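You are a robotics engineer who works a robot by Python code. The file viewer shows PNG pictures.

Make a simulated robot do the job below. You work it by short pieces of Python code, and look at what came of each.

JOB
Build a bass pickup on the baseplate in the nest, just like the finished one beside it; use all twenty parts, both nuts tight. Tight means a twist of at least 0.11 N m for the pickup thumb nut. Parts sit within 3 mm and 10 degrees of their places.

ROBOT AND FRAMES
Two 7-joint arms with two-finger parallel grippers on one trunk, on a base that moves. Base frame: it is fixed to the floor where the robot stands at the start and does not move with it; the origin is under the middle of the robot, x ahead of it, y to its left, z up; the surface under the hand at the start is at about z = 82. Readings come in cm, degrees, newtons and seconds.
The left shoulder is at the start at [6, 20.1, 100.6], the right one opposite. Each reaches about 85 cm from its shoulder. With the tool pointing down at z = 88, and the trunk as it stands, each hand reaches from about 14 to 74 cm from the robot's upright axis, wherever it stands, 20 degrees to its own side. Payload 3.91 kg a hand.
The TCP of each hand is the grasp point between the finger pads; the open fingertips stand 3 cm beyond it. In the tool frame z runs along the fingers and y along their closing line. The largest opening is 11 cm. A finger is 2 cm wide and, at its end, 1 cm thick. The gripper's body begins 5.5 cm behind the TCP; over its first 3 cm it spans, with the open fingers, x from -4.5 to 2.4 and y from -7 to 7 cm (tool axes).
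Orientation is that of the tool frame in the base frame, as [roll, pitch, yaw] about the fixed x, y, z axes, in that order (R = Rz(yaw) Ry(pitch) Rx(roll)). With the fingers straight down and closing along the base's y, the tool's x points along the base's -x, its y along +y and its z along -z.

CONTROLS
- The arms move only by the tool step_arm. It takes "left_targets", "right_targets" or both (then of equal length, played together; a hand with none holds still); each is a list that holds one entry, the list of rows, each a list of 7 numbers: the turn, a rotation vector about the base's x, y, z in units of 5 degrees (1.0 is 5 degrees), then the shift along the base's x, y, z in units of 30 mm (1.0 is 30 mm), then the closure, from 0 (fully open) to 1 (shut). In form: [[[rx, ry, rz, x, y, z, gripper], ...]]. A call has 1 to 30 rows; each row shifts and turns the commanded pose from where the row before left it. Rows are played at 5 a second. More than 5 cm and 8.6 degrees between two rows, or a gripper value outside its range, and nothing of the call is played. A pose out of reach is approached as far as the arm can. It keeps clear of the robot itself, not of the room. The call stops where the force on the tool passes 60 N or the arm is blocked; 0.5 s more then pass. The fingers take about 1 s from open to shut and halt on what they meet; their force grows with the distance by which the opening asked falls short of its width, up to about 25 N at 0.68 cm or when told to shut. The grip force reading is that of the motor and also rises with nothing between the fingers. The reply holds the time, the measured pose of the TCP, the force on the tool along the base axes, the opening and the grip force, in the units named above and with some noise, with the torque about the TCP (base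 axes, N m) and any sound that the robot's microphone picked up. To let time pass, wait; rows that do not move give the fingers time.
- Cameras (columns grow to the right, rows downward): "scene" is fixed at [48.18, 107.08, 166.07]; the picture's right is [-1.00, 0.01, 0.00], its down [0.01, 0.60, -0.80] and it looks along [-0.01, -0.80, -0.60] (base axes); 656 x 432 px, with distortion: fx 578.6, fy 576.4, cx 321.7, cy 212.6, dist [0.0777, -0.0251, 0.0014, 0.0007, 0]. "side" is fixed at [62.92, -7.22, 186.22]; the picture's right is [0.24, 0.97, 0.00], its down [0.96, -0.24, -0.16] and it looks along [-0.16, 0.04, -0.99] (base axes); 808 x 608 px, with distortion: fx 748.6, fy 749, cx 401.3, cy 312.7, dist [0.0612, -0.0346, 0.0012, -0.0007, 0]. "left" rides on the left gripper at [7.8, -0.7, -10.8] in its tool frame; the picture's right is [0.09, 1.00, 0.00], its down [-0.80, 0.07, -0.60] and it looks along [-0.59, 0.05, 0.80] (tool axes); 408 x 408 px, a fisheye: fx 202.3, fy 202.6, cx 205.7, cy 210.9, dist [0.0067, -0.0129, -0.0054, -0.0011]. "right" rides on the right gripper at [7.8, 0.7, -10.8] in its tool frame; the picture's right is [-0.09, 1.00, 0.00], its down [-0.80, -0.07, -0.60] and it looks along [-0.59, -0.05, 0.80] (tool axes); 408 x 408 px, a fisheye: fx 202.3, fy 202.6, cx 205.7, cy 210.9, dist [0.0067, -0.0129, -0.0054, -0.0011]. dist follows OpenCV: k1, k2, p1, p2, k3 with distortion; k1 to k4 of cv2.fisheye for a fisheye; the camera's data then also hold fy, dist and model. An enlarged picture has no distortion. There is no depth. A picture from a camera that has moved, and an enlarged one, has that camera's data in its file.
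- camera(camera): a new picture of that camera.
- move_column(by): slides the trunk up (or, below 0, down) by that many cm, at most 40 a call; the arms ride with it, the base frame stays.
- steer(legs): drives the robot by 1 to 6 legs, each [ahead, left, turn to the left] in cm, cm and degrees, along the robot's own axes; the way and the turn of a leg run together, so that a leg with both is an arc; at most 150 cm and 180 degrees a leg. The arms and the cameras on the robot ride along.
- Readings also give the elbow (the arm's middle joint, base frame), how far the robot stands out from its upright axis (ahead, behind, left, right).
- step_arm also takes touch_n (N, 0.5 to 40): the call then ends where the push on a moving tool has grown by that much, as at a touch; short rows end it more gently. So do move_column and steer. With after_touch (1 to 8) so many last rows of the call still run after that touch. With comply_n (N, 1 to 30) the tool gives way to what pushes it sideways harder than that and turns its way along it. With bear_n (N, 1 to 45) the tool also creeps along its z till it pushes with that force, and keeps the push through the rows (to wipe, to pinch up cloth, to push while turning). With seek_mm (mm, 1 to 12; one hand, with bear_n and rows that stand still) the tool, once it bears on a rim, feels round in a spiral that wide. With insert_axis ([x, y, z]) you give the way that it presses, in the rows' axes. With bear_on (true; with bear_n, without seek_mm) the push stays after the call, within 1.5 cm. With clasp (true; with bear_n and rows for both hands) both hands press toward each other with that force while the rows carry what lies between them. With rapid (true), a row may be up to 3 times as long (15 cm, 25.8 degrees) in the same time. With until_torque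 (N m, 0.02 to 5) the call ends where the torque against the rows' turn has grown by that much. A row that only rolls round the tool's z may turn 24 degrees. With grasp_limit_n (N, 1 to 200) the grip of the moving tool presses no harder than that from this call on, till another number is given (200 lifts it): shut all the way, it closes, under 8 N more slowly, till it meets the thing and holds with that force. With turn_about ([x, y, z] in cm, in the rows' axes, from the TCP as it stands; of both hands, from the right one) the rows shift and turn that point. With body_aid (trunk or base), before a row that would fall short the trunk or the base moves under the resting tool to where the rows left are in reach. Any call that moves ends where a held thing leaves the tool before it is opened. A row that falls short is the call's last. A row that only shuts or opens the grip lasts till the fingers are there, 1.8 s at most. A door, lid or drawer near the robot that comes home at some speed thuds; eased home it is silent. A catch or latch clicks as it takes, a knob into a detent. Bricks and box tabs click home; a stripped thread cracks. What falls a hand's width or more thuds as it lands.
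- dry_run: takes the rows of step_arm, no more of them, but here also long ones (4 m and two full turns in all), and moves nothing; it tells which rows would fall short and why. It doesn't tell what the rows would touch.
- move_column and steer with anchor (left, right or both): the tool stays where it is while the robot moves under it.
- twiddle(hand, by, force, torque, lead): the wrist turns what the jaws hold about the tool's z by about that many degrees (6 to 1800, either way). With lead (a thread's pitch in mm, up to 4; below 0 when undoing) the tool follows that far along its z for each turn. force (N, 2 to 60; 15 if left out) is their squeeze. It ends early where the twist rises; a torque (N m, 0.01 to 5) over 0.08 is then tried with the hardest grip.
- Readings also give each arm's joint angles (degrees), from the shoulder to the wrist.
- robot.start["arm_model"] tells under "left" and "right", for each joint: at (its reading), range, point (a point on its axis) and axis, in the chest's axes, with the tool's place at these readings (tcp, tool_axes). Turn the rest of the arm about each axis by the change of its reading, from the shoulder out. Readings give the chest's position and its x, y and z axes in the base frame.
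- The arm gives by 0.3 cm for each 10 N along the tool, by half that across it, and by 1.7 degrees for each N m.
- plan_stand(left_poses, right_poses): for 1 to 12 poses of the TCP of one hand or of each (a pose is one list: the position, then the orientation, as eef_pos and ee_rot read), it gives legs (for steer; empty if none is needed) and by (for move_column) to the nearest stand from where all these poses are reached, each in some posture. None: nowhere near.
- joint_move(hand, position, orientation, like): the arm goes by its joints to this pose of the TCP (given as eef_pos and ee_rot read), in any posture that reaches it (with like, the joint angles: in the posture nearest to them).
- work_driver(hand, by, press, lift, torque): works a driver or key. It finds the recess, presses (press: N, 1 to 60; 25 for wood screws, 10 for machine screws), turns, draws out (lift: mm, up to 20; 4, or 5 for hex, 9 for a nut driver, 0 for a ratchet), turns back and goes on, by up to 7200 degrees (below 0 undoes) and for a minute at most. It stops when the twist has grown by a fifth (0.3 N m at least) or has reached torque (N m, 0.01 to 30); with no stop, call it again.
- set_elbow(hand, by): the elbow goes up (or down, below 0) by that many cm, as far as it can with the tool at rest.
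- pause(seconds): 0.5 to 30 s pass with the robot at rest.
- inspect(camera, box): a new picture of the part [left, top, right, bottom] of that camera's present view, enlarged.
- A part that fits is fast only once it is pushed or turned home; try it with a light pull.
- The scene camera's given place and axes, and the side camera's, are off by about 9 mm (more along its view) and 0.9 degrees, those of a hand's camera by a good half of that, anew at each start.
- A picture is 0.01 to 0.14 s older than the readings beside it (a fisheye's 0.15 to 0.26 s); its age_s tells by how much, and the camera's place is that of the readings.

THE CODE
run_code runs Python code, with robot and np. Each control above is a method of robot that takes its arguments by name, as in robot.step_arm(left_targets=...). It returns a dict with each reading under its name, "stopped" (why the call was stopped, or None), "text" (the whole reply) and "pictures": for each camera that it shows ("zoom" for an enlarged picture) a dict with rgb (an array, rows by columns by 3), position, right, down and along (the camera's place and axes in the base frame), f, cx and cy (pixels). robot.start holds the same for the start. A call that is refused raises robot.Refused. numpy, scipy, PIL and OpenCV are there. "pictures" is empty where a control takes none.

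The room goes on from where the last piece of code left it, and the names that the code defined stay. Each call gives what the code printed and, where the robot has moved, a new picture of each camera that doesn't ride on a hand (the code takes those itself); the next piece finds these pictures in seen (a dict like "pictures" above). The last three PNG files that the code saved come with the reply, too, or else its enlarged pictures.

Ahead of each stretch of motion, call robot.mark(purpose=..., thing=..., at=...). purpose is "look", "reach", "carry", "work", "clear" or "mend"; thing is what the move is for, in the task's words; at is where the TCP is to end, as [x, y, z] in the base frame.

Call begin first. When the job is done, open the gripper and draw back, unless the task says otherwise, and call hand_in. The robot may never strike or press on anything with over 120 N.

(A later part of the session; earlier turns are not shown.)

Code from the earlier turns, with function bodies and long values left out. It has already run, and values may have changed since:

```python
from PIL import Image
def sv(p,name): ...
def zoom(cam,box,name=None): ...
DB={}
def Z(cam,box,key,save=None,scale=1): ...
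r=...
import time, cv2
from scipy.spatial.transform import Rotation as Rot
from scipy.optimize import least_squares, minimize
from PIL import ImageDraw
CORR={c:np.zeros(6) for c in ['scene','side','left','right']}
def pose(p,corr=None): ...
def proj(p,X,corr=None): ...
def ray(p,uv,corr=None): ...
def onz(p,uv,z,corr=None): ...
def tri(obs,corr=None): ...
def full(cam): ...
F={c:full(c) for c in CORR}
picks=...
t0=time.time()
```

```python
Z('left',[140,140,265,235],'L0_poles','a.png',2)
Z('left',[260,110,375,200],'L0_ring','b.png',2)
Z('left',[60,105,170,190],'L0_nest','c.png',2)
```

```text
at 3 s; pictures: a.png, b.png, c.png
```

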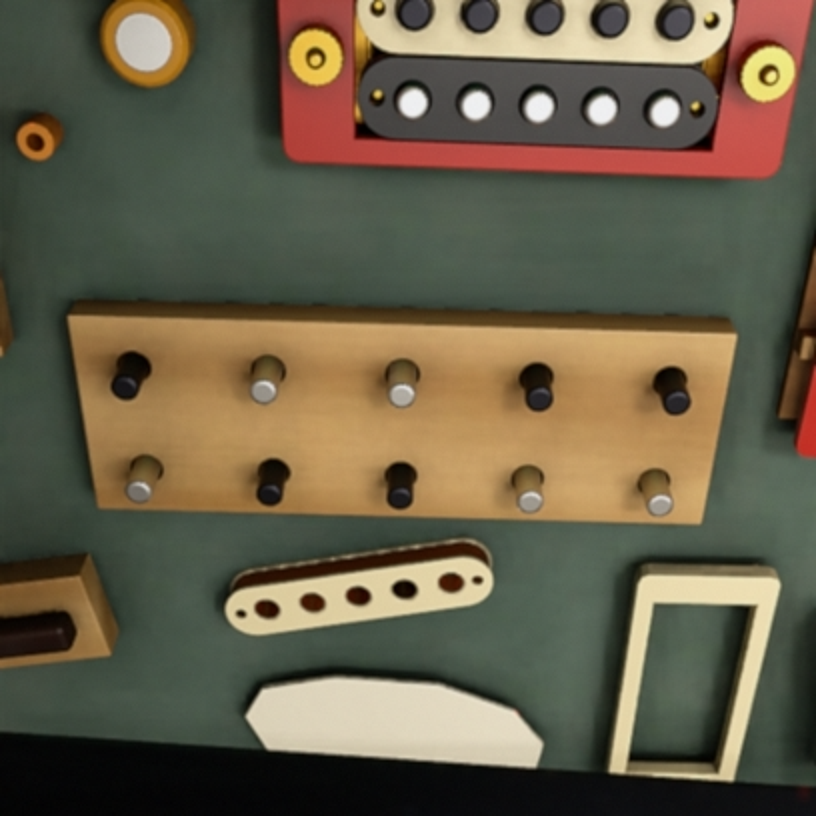

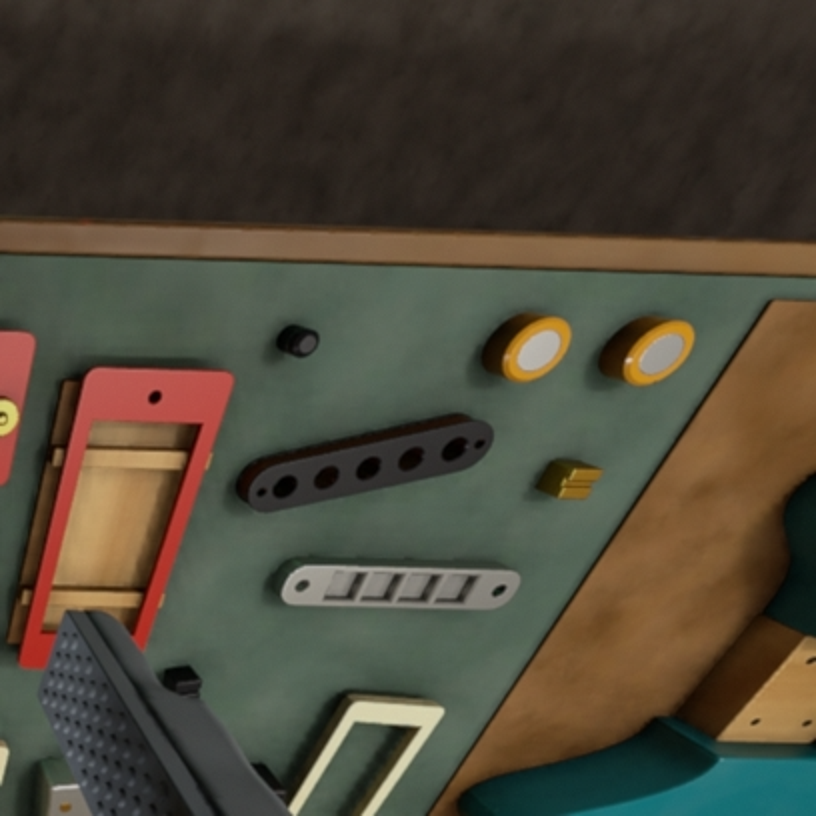

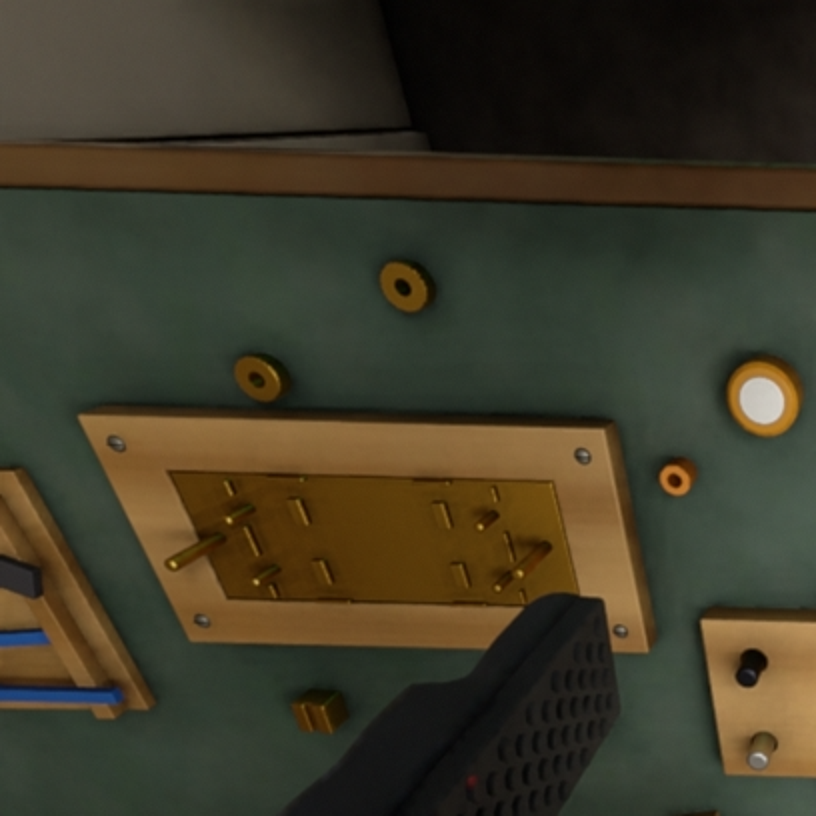

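```python
a=Z('right',[100,160,170,230],'R0_fA');b=Z('right',[255,150,325,220],'R0_fB')
c=Z('left',[90,150,160,220],'L0_fA');d=Z('left',[245,165,315,235],'L0_fB')
def toolR(rot): return Rot.from_euler('xyz',rot,degrees=True).as_matrix()
def draw(p,pts,scale=2,col=(255,0,0),r=3):
    im=Image.fromarray(p['rgb'].astype(np.uint8)); im=im.resize((int(im.width*scale),int(im.height*scale)),Image.BICUBIC)
    dr=ImageDraw.Draw(im)
    for X in pts:
        u,v=(proj(p,np.array(X))+0.5)*scale-0.5
        dr.ellipse([u-r,v-r,u+r,v+r],outline=col)
    return im
def hcat(ims):
    W=sum(i.width for i in ims);H=max(i.height for i in ims);o=Image.new('RGB',(W,H));x=0
    for i in ims:o.paste(i,(x,0));x+=i.width
    return o
ST=robot.pause(seconds=0.5)
def tips(h,st):
    R=toolR(st[h+'_ee_rot']);t=np.array(st[h+'_eef_pos']);w=st[h+'_opening']/2
    return [t+R@np.array([sx,sy*w,3]) for sx in(-1,1) for sy in(-1,1)]
hcat([draw(a,tips('right',ST)),draw(b,tips('right',ST))]).save('a.png')
hcat([draw(c,tips('left',ST)),draw(d,tips('left',ST))]).save('b.png')
e=Z('scene',[305,105,375,175],'C_fing'); draw(e,tips('left',ST)+tips('right',ST),1.5).save('c.png')
```

```text
at 3 s; pictures: scene, side, a.png, b.png, c.png
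```

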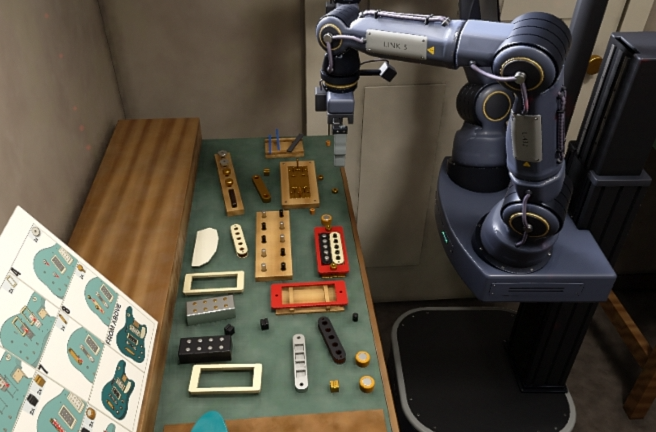

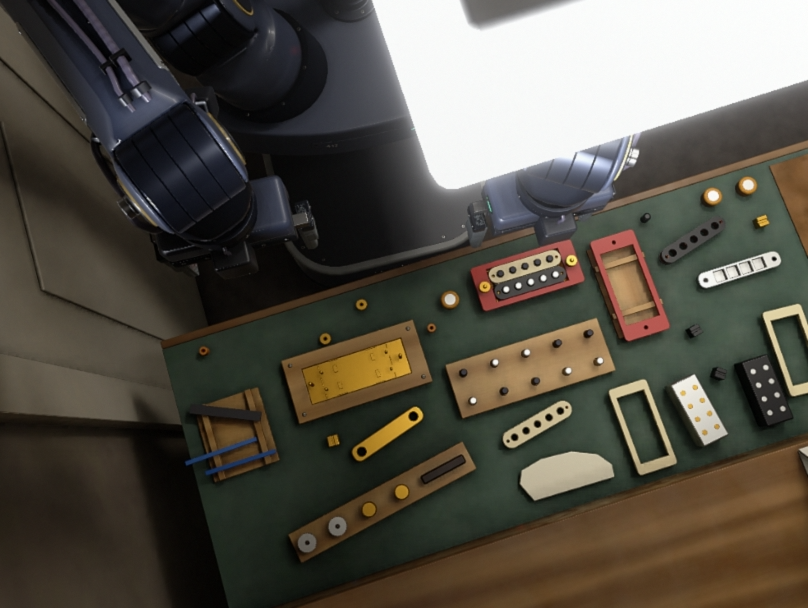

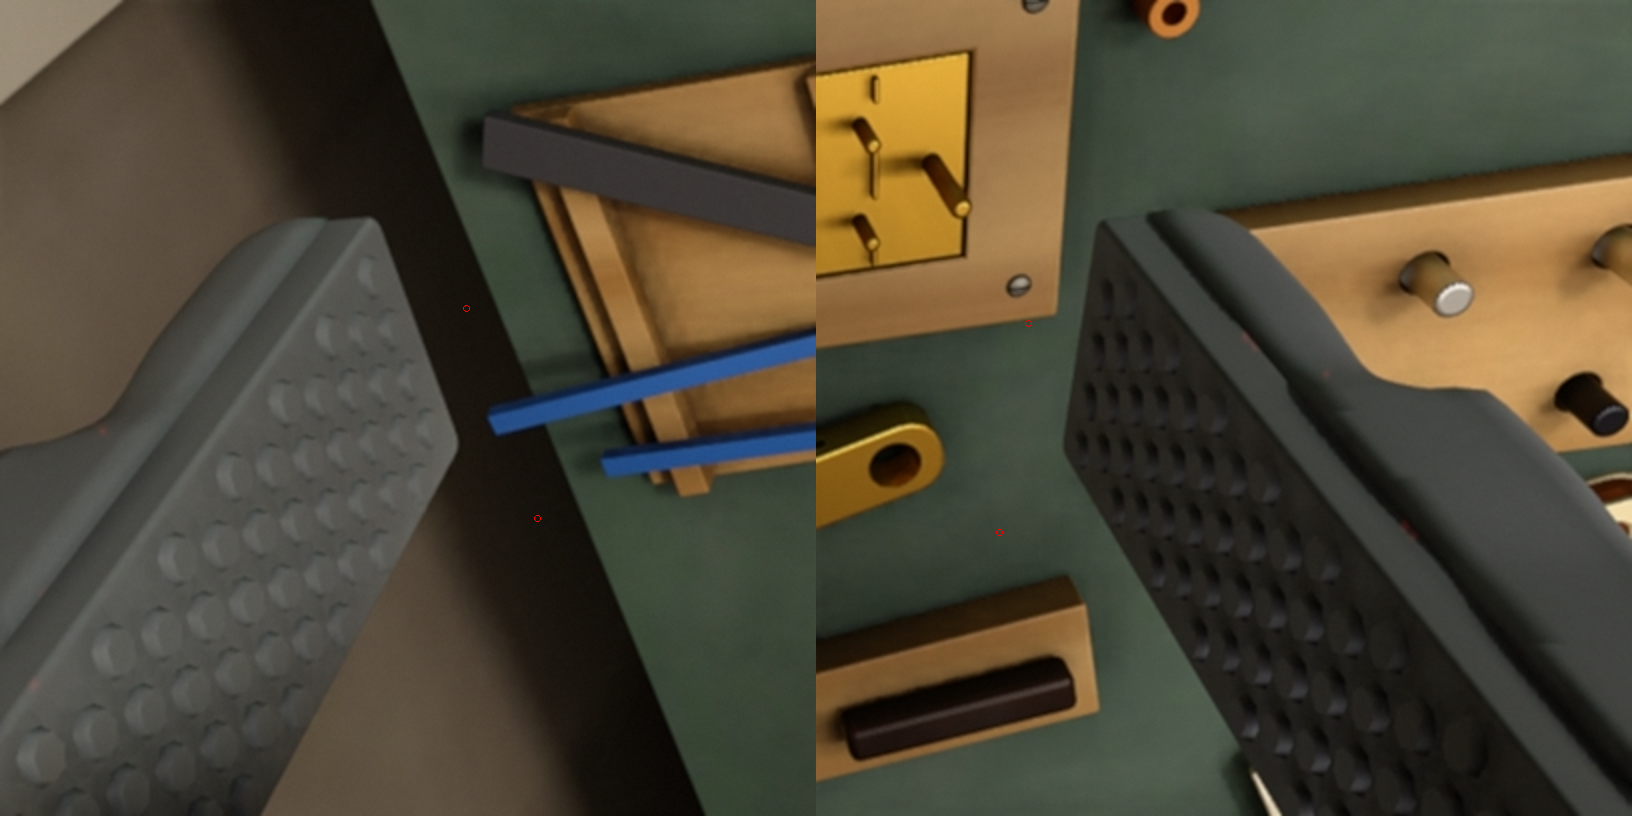

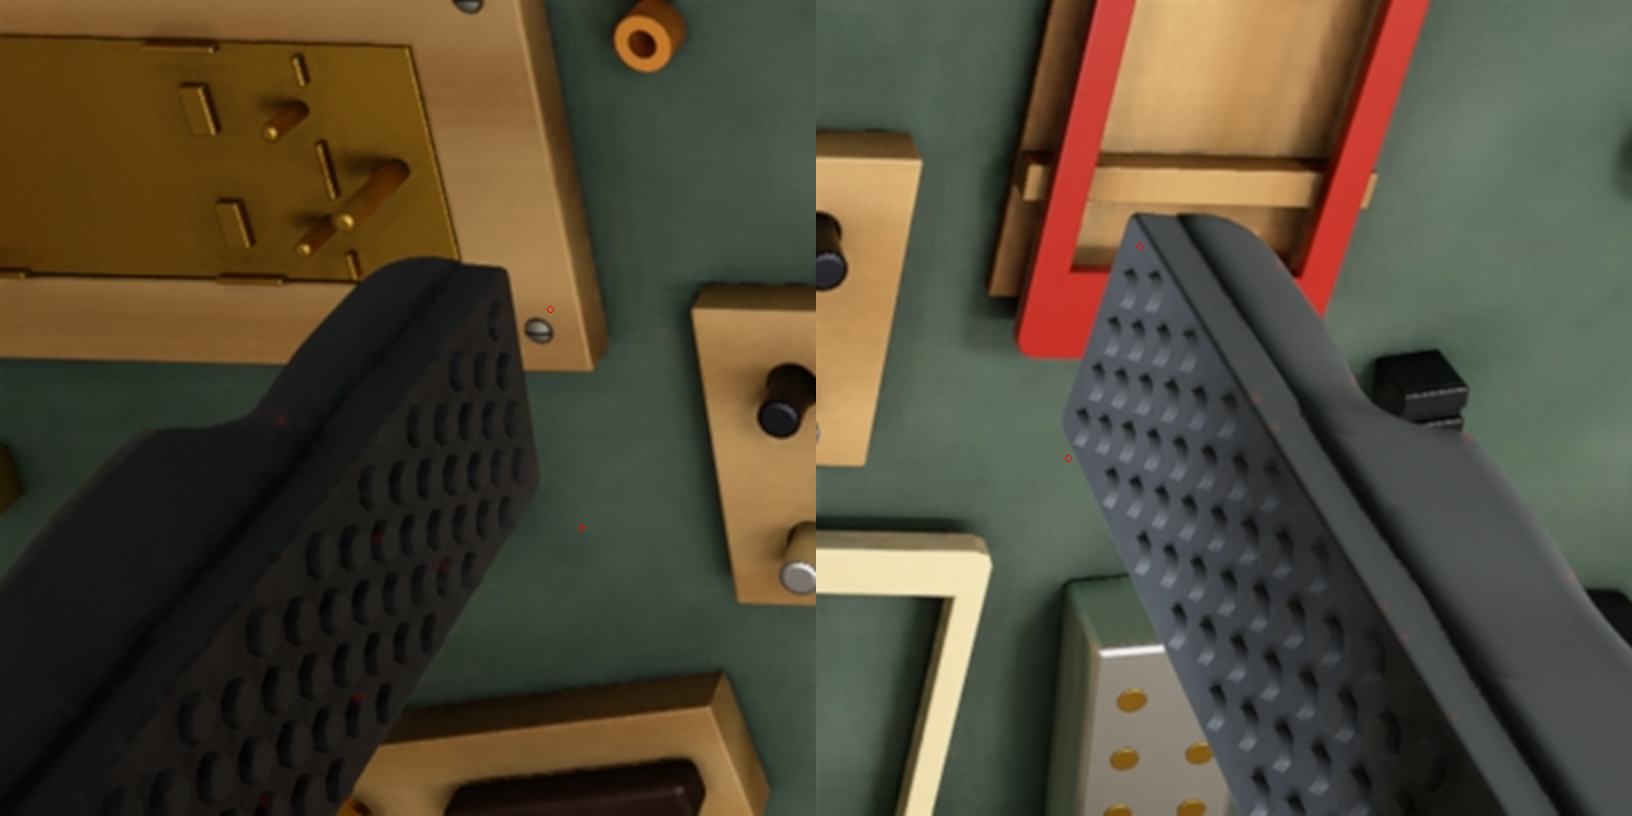

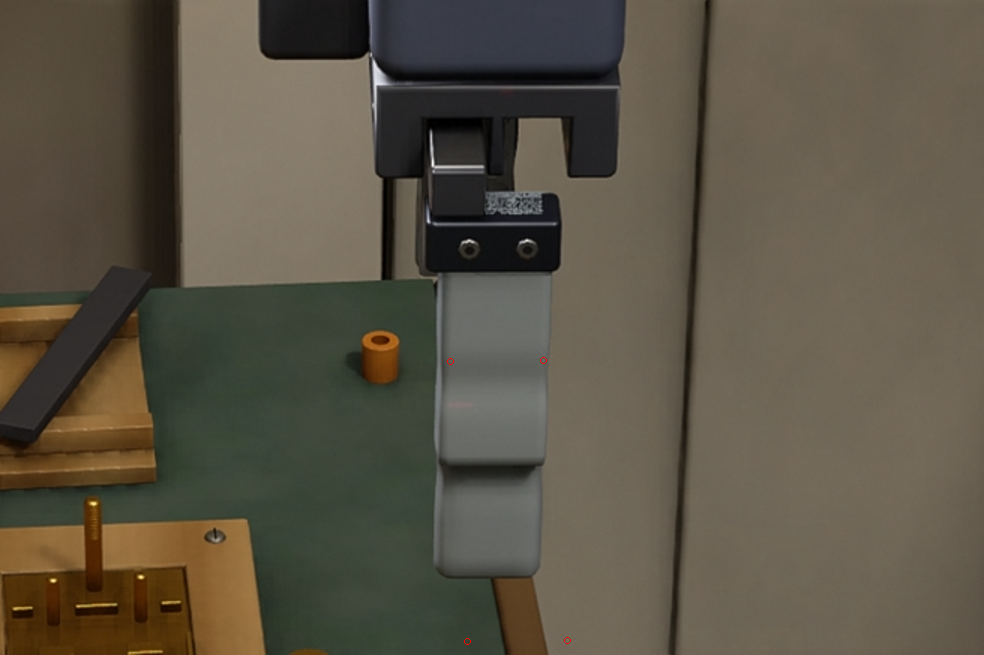

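```python
OBS=[]  # (name,key,uv)
def add(name,**kw):
    for k,uv in kw.items():
        uv=np.array(uv,float)
        if DB[k]['cam'] in('left','right'): uv=(uv-0.5)/2
        OBS.append((name,k,uv))
add('N1',S_nest=(264,181),C_nest=(451,247),R0_nest=(255,359),L0_nest=(258,379))
add('N2',S_nest=(434,20),C_nest=(521,313),R0_nest=(447,223),L0_nest=(403,287))
add('V1',S_rack=(245,60),C_nest=(488,80),R0_rack=(308,164))
add('V2',S_nest=(763,130),S_poles=(17.5,89),C_nest=(412,410),C_poles=(532,46),C_model=(204,24),R0_nest=(710,387),L0_nest=(674,480),L0_poles=(35,142))
add('S1',S_nest=(98,307),S_rack=(573,117),C_nest=(402,181),R0_nest=(96,458),R0_rack=(741,310),L0_nest=(116,443))
add('S2',S_nest=(652,133),C_nest=(425,366),R0_nest=(615,377),L0_nest=(583,456))
add('S3',S_nest=(165,537),S_rack=(628,304),C_nest=(273,186),R0_nest=(130,643),R0_rack=(782,530),L0_nest=(202,621))
add('S4',S_nest=(724,359),C_nest=(283,372),R0_nest=(602,577),L0_nest=(621,631))
add('K1',C_model=(281,67),C_poles=(600,84),L0_nest=(761,400),L0_poles=(144,42))
add('K2',S_bob=(353,156),C_bob=(433,237),L0_ring=(539,350))
add('K3',S_bob=(502,109),C_bob=(452,352),L0_ring=(661,354))
add('H1',S_ring=(240,172),C_ring=(469,147),L0_ring=(155,397),R0_model=(731,370))
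add('H2',S_ring=(369,516),C_ring=(118,166),R0_model=(557,705))
add('BB1',S_ring=(453,230),S_bob=(154,420),C_ring=(370,294),C_bob=(248,64),L0_ring=(261,492))
add('BB2',S_ring=(668,90),S_bob=(386,269),C_bob=(331,238),L0_ring=(480,443))
add('CB1',S_poles=(318,535),C_poles=(159,124),L0_poles=(241,613))
add('CB2',S_poles=(549,401),C_poles=(194,251),L0_poles=(477,580))
sp=[(143,265),(268,224),(393,185),(516,146),(640,107),(182,375),(307,336),(431,295),(556,257),(679,217)]
cp=[(382,50),(384,110),(386,172),(389,238),(392,308),(297,55),(297,114),(296,176),(296,243),(296,313)]
lp=[(124,386),(263,391),(401,395),(539,399),(677,403),(138,491),(270,495),(400,498),(530,502),(660,506)]
for i in range(10): add('P%d'%i,S_poles=sp[i],C_poles=cp[i],L0_poles=lp[i])
for i,(s,c,l,r) in enumerate(zip([(267,402),(339,381),(411,359),(482,337),(553,315)],[(268,166),(272,195),(275,225),(279,256),(283,287)],[(222,523),(294,525),(366,528),(438,530),(511,533)],[(229,510),(280,502),(332,494),(383,486),(435,478)])):
    add('M%d'%i,S_model=s,C_model=c,L0_model=l,R0_model=r)
FOBS=[] # key, hand, state, sx, sy, uv
def addf(k,h,st,sx,sy,uv): FOBS.append((k,h,{a:st[h+'_'+a] for a in['eef_pos','ee_rot','opening']},sx,sy,(np.array(uv,float)-0.5)/2))
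addf('R0_fA','right',ST,1,-1,(375,218));addf('R0_fA','right',ST,-1,-1,(459,447))
addf('R0_fB','right',ST,1,1,(285,222));addf('R0_fB','right',ST,-1,1,(247,455))
addf('L0_fA','left',ST,1,-1,(507,268));addf('L0_fA','left',ST,-1,-1,(540,485))
addf('L0_fB','left',ST,1,1,(320,214));addf('L0_fB','left',ST,-1,1,(246,425))
SAMEZ=[['S1','S2','S3','S4'],['P%d'%i for i in range(10)],['N1','N2'],['V1','V2'],['K1','K2','K3'],['H1','H2'],['BB1','BB2','CB1','CB2'],['M%d'%i for i in range(5)]]
cams=['scene','side','left','right']
PTS={}
def BA(sig=1.0,verbose=True):
    global FG
    names=sorted({o[0] for o in OBS})
    X0=np.array([tri([(DB[k],uv) for n,k,uv in OBS if n==nm])[0] for nm in names])
    idx={n:i for i,n in enumerate(names)}
    byk={}
    for n,k,uv in OBS: byk.setdefault(k,[]).append((idx[n],uv))
    byk={k:(np.array([a for a,b in v]),np.array([b for a,b in v])) for k,v in byk.items()}
    def res(x,parts=False):
        co={c:x[6*i:6*i+6] for i,c in enumerate(cams)};fg=x[24:27];X=x[27:].reshape(-1,3)
        r1=[((proj(DB[k],X[ii],co)-uv)/sig).ravel() for k,(ii,uv) in byk.items()]
        r2=[]
        for k,h,s,sx,sy,uv in FOBS:
            P=np.array(s['eef_pos'])+toolR(s['ee_rot'])@np.array([sx*fg[0],sy*(s['opening']/2+fg[2]),fg[1]])
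            r2.append((proj(DB[k],P,co)-uv)/2.0)
        r3=[]
        for c in cams:
            s=1.0 if c in('scene','side') else 0.6
            r3+=[co[c][:3]/np.radians(0.6*s),co[c][3:]/(np.array([.55,.55,.8])*s)]
        r3.append((fg-np.array([1.0,3.0,0]))/np.array([0.05,0.1,0.1]))
        for g in SAMEZ:
            z=np.array([X[idx[n],2] for n in g if n in idx]); r3.append((z-z.mean())/0.02)
        if parts: return r1,r2,r3
        return np.concatenate(r1+r2+r3)
    x0=np.concatenate([CORR[c] for c in cams]+[[1,3,0],X0.ravel()])
    s=least_squares(res,x0,loss='soft_l1',f_scale=2.0,x_scale='jac')
    x=s.x
    for i,c in enumerate(cams): CORR[c]=x[6*i:6*i+6].copy()
    FG=x[24:27]
    for n,X in zip(names,x[27:].reshape(-1,3)): PTS[n]=X.copy()
    cov=np.linalg.inv(s.jac.T@s.jac); sd=np.sqrt(np.diag(cov))
    if verbose:
        r1,r2,r3=res(x,True)
        print({k:round(float(np.sqrt((r**2).mean())*sig),2) for k,r in zip(byk,r1)});print('fing',np.round(np.array(r2)*2,1).tolist(),FG.round(3))
        for i,c in enumerate(cams): print(c,np.degrees(CORR[c][:3]).round(2),CORR[c][3:].round(2),'sd',np.degrees(sd[6*i:6*i+3]).round(2),sd[6*i+3:6*i+6].round(2))
        for i,n in enumerate(names): print(n,PTS[n].round(2),sd[27+3*i:30+3*i].round(2))
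BA()
```

```text
{'S_nest': 0.2, 'C_nest': 0.31, 'R0_nest': 0.32, 'L0_nest': 0.26, 'S_rack': 0.17, 'R0_rack': 0.3, 'S_poles': 0.33, 'C_poles': 0.34, 'C_model': 0.26, 'L0_poles': 0.39, 'S_bob': 0.19, 'C_bob': 0.22, 'L0_ring': 0.18, 'S_ring': 0.24, 'C_ring': 0.12, 'R0_model': 0.23, 'S_model': 0.28, 'L0_model': 0.37}
fing [[0.7, -0.4], [0.2, -0.0], [-0.7, 0.7], [-0.1, -0.4], [-0.4, -0.1], [-0.2, 0.6], [-0.2, -0.6], [1.0, 0.5]] [0.98  2.984 0.103]
scene [-0.6   0.24 -0.06] [0.35 0.53 0.17] sd [0.09 0.12 0.13] [0.28 0.27 0.34]
side [ 0.49 -0.42 -0.32] [-0.48 -0.34  0.42] sd [0.23 0.16 0.11] [0.28 0.41 0.22]
left [ 0.22 -0.19 -0.24] [0.25 0.35 0.14] sd [0.19 0.11 0.1 ] [0.04 0.08 0.23]
right [-0.47 -0.25 -0.05] [0.15 0.38 1.32] sd [0.17 0.11 0.09] [0.03 0.08 0.22]
BB1 [46.27 33.66 83.84] [0.15 0.11 0.26]
BB2 [43.29 42.35 83.83] [0.15 0.13 0.26]
CB1 [65.48  5.69 83.83] [0.18 0.07 0.26]
CB2 [63.01 14.56 83.83] [0.17 0.07 0.26]
H1 [42.63 27.07 84.21] [0.15 0.09 0.26]
H2 [55.12 27.87 84.21] [0.16 0.09 0.26]
K1 [44.93  2.98 83.92] [0.14 0.06 0.26]
K2 [39.44 42.44 83.93] [0.15 0.14 0.26]
K3 [39.11 47.59 83.93] [0.16 0.15 0.26]
M0 [45.61 10.69 84.94] [0.14 0.05 0.25]
M1 [45.51 12.48 84.93] [0.14 0.05 0.25]
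M2 [45.42 14.28 84.93] [0.14 0.06 0.25]
M3 [45.3  16.06 84.93] [0.14 0.06 0.25]
M4 [45.19 17.84 84.93] [0.14 0.06 0.25]
N1 [ 46.04 -15.07  83.2 ] [0.15 0.06 0.26]
N2 [42.56 -9.1  83.2 ] [0.15 0.05 0.26]
P0 [55.25  2.1  85.34] [0.16 0.05 0.25]
P1 [54.94  6.6  85.34] [0.16 0.05 0.25]
P2 [54.67 11.08 85.35] [0.16 0.06 0.25]
P3 [54.38 15.53 85.35] [0.16 0.06 0.25]
P4 [54.09 20.02 85.35] [0.16 0.07 0.25]
P5 [59.19  2.43 85.34] [0.16 0.06 0.25]
P6 [58.93  6.88 85.34] [0.16 0.06 0.25]
P7 [58.62 11.33 85.35] [0.16 0.06 0.25]
P8 [58.37 15.81 85.34] [0.16 0.07 0.25]
P9 [58.07 20.25 85.35] [0.16 0.08 0.25]
S1 [ 48.6  -20.53  83.84] [0.16 0.07 0.26]
S2 [47.48 -3.65 83.85] [0.15 0.05 0.26]
S3 [ 55.53 -20.07  83.84] [0.17 0.07 0.26]
S4 [54.42 -3.21 83.85] [0.16 0.05 0.26]
V1 [ 43.73 -31.58  83.59] [0.16 0.09 0.26]
V2 [48.14 -0.46 83.59] [0.15 0.04 0.26]
at 3 s; pictures: none, as the robot has not moved
```

```python
def ZW(cam,X,key,half=None,save=None,scale=1):
    """max zoom about a world point"""
    f=full(cam) if cam in('left','right') else F[cam]
    u,v=proj(f,np.array(X,float))
    H,W=f['rgb'].shape[:2]
    hw=half or W/12; hh=hw*H/W
    u=np.clip(u,hw,W-hw);v=np.clip(v,hh,H-hh)
    return Z(cam,[round(u-hw),round(v-hh),round(u+hw),round(v+hh)],key,save,scale)
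def crop(p,X,hw=80,scale=4,grid=True,hh=None):
    u,v=proj(p,np.array(X,float)) if len(X)==3 else X
    hh=hh or hw
    u0,v0=int(round(u-hw)),int(round(v-hh))
    im=Image.fromarray(p['rgb'].astype(np.uint8)).crop((u0,v0,u0+2*hw,v0+2*hh)).resize((2*hw*scale,2*hh*scale),Image.BICUBIC)
    print('crop origin',u0,v0,'scale',scale)
    return im
ZW('side',[56,-30,83.5],'S_bars',save='a.png',scale=1.5)
ZW('scene',[56,-30,83.5],'C_bars',save='b.png',scale=2)
ZW('right',[56,-30,83.5],'R0_bars',save='c.png',scale=3)
```

```text
at 3 s; pictures: a.png, b.png, c.png
```

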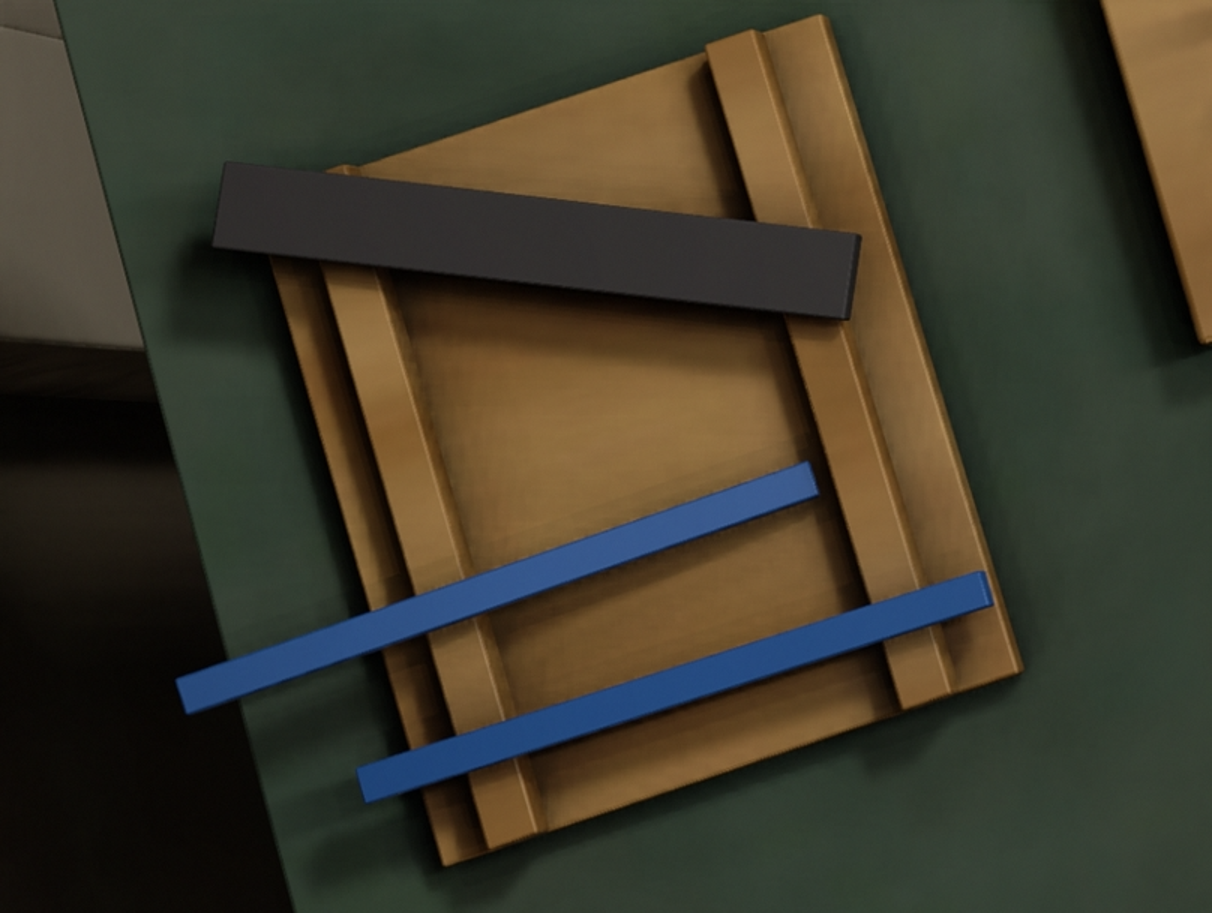

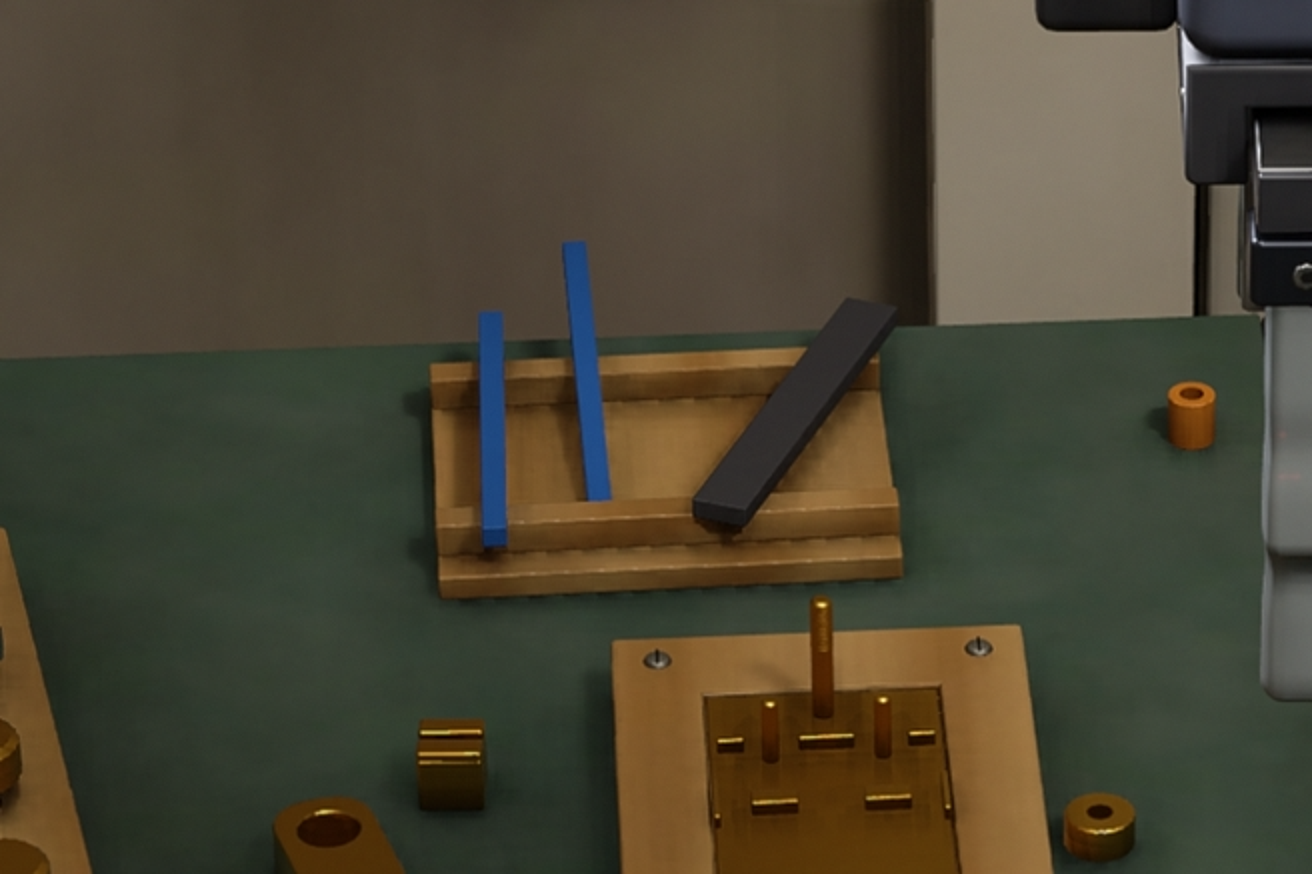

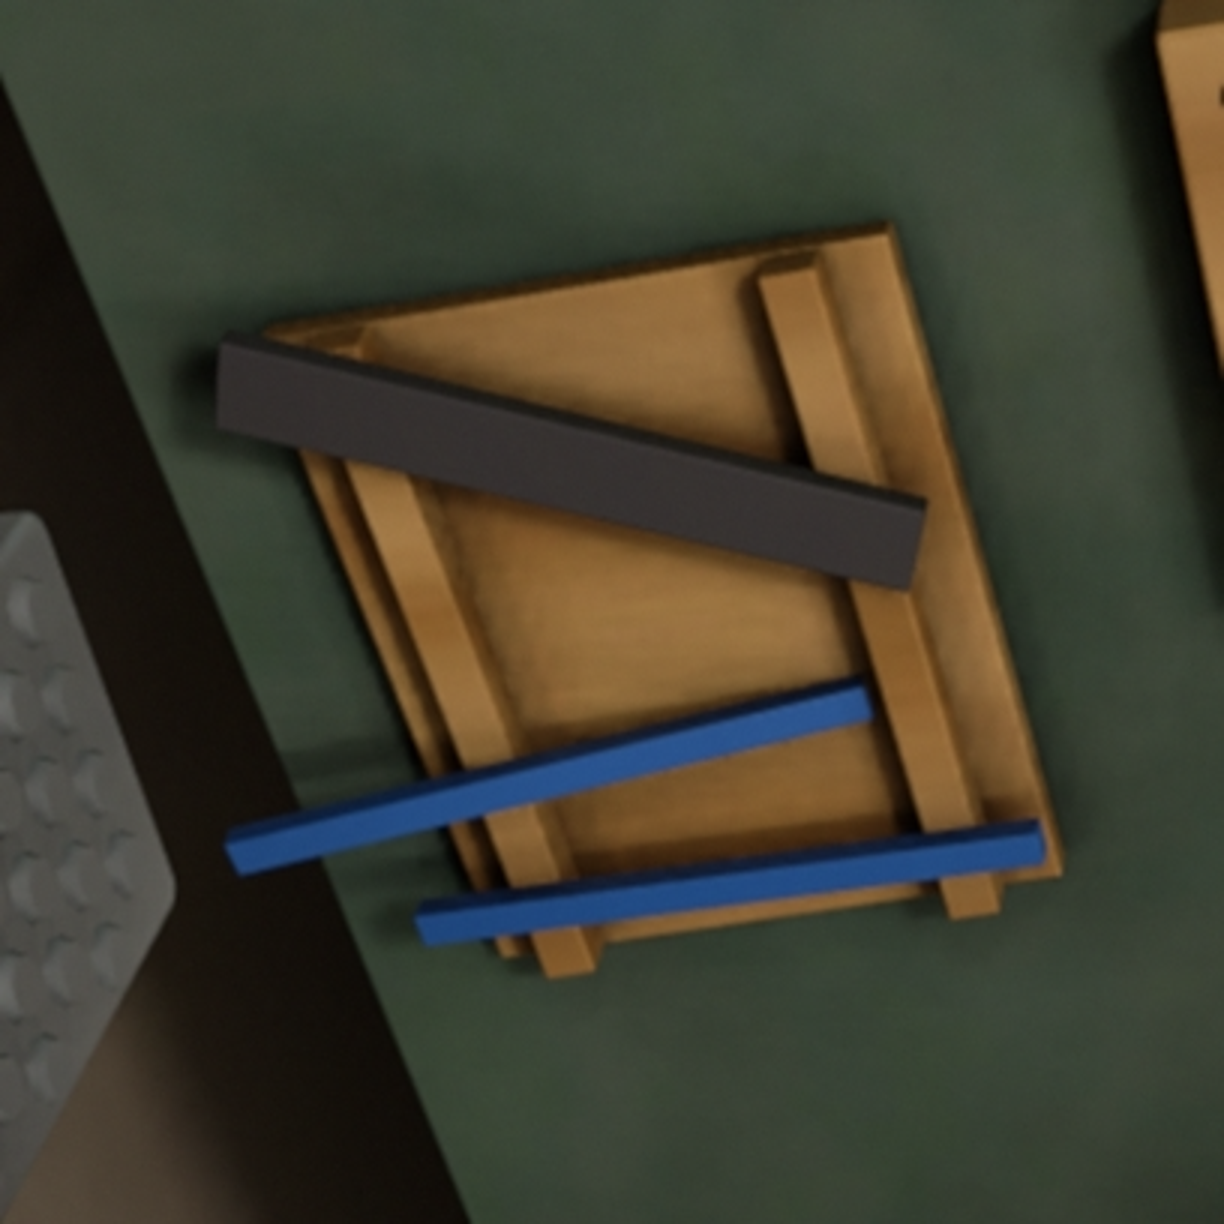

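```python
def T(**kw):
    obs=[]
    for k,(u,v,s) in kw.items(): obs.append((DB[k],((u+0.5)/s-0.5,(v+0.5)/s-0.5)))
    X,r=tri(obs); return X,r
G={}
def TT(n,**kw):
    X,r=T(**kw);G[n]=X;print(n,X.round(2),r)
TT('m1',S_bars=(226,162,1.5),C_bars=(897,306,2),R0_bars=(220,345,3))
TT('m2',S_bars=(212,246,1.5),C_bars=(846,297,2),R0_bars=(217,428,3))
TT('m3',S_bars=(856,235,1.5),C_bars=(744,510,2),R0_bars=(925,508,3))
TT('m4',S_bars=(845,319,1.5),C_bars=(693,501,2),R0_bars=(910,591,3))
TT('a1',S_bars=(176,680,1.5),C_bars=(585,241,2),R0_bars=(224,847,3))
TT('a2',S_bars=(187,714,1.5),C_bars=(562,242,2),R0_bars=(240,876,3))
TT('a3',S_bars=(808,461,1.5),R0_bars=(864,686,3))
TT('a4',S_bars=(819,494,1.5),R0_bars=(874,720,3))
TT('b1',S_bars=(357,769,1.5),C_bars=(502,311,2),R0_bars=(415,915,3))
TT('b2',S_bars=(366,803,1.5),C_bars=(479,312,2),R0_bars=(427,947,3))
TT('b3',S_bars=(979,572,1.5),C_bars=(507,529,2),R0_bars=(1037,833,3))
TT('b4',S_bars=(988,606,1.5),C_bars=(483,530,2),R0_bars=(1046,864,3))
TT('rail1',S_bars=(706,46,1.5),R0_bars=(757,274,3))
TT('rail2',S_bars=(902,711,1.5),R0_bars=(950,919,3),C_bars=(437,510,2))
TT('rail3',S_bars=(488,849,1.5),R0_bars=(548,978,3),C_bars=(430,365,2))
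TT('rackfloor',S_bars=(822,15,1.5),R0_bars=(890,233,3),C_bars=(902,560,2))
TT('rackfloor2',S_bars=(1018,672,1.5),R0_bars=(1060,877,3),C_bars=(440,580,2))
TT('mat',S_bars=(243,698,1.5),R0_bars=(300,800,3))
for a,b in[('m1','m2'),('m1','m3'),('a1','a2'),('a1','a3'),('b1','b2'),('b1','b3')]: print(a,b,np.linalg.norm(G[a]-G[b]).round(2))
ZW('side',[51.5,-12,83.8],'S_base',save='a.png',scale=1.8)
ZW('scene',[51.5,-12,83.8],'C_base'); crop(DB['C_base'],[51.5,-12,84],130,5).save('b.png')
ZW('right',[51.5,-12,83.8],'R0_base',save='c.png',scale=3)
```

```text
m1 [ 50.52 -34.38  84.33] [0.033, 0.014, 0.032]
m2 [ 51.69 -34.8   84.32] [0.051, 0.008, 0.046]
m3 [ 53.79 -25.5   84.25] [0.034, 0.027, 0.047]
m4 [ 54.97 -25.91  84.27] [0.037, 0.015, 0.035]
a1 [ 57.8  -36.36  84.96] [0.036, 0.011, 0.033]
a2 [ 58.32 -36.29  84.97] [0.044, 0.009, 0.04]
a3 [ 56.83 -27.    83.51] [0.044, 0.044]
a4 [ 57.34 -26.93  83.61] [0.037, 0.037]
b1 [ 59.64 -34.2   84.31] [0.038, 0.017, 0.051]
b2 [ 60.17 -34.16  84.34] [0.048, 0.004, 0.045]
b3 [ 59.04 -24.75  84.27] [0.043, 0.019, 0.041]
b4 [ 59.56 -24.7   84.29] [0.058, 0.021, 0.054]
rail1 [ 50.46 -27.22  83.71] [0.015, 0.015]
rail2 [ 60.72 -26.36  83.78] [0.038, 0.036, 0.027]
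rail3 [ 61.24 -32.68  83.8 ] [0.051, 0.047, 0.006]
rackfloor [ 50.34 -25.53  82.93] [0.05, 0.045, 0.009]
rackfloor2 [ 60.59 -24.72  83.  ] [0.036, 0.042, 0.031]
mat [ 58.22 -35.93  83.07] [0.089, 0.089]
m1 m2 1.25
m1 m3 9.46
a1 a2 0.52
a1 a3 9.52
b1 b2 0.53
b1 b3 9.48
crop origin 199 84 scale 5
at 3 s; pictures: a.png, b.png, c.png
```

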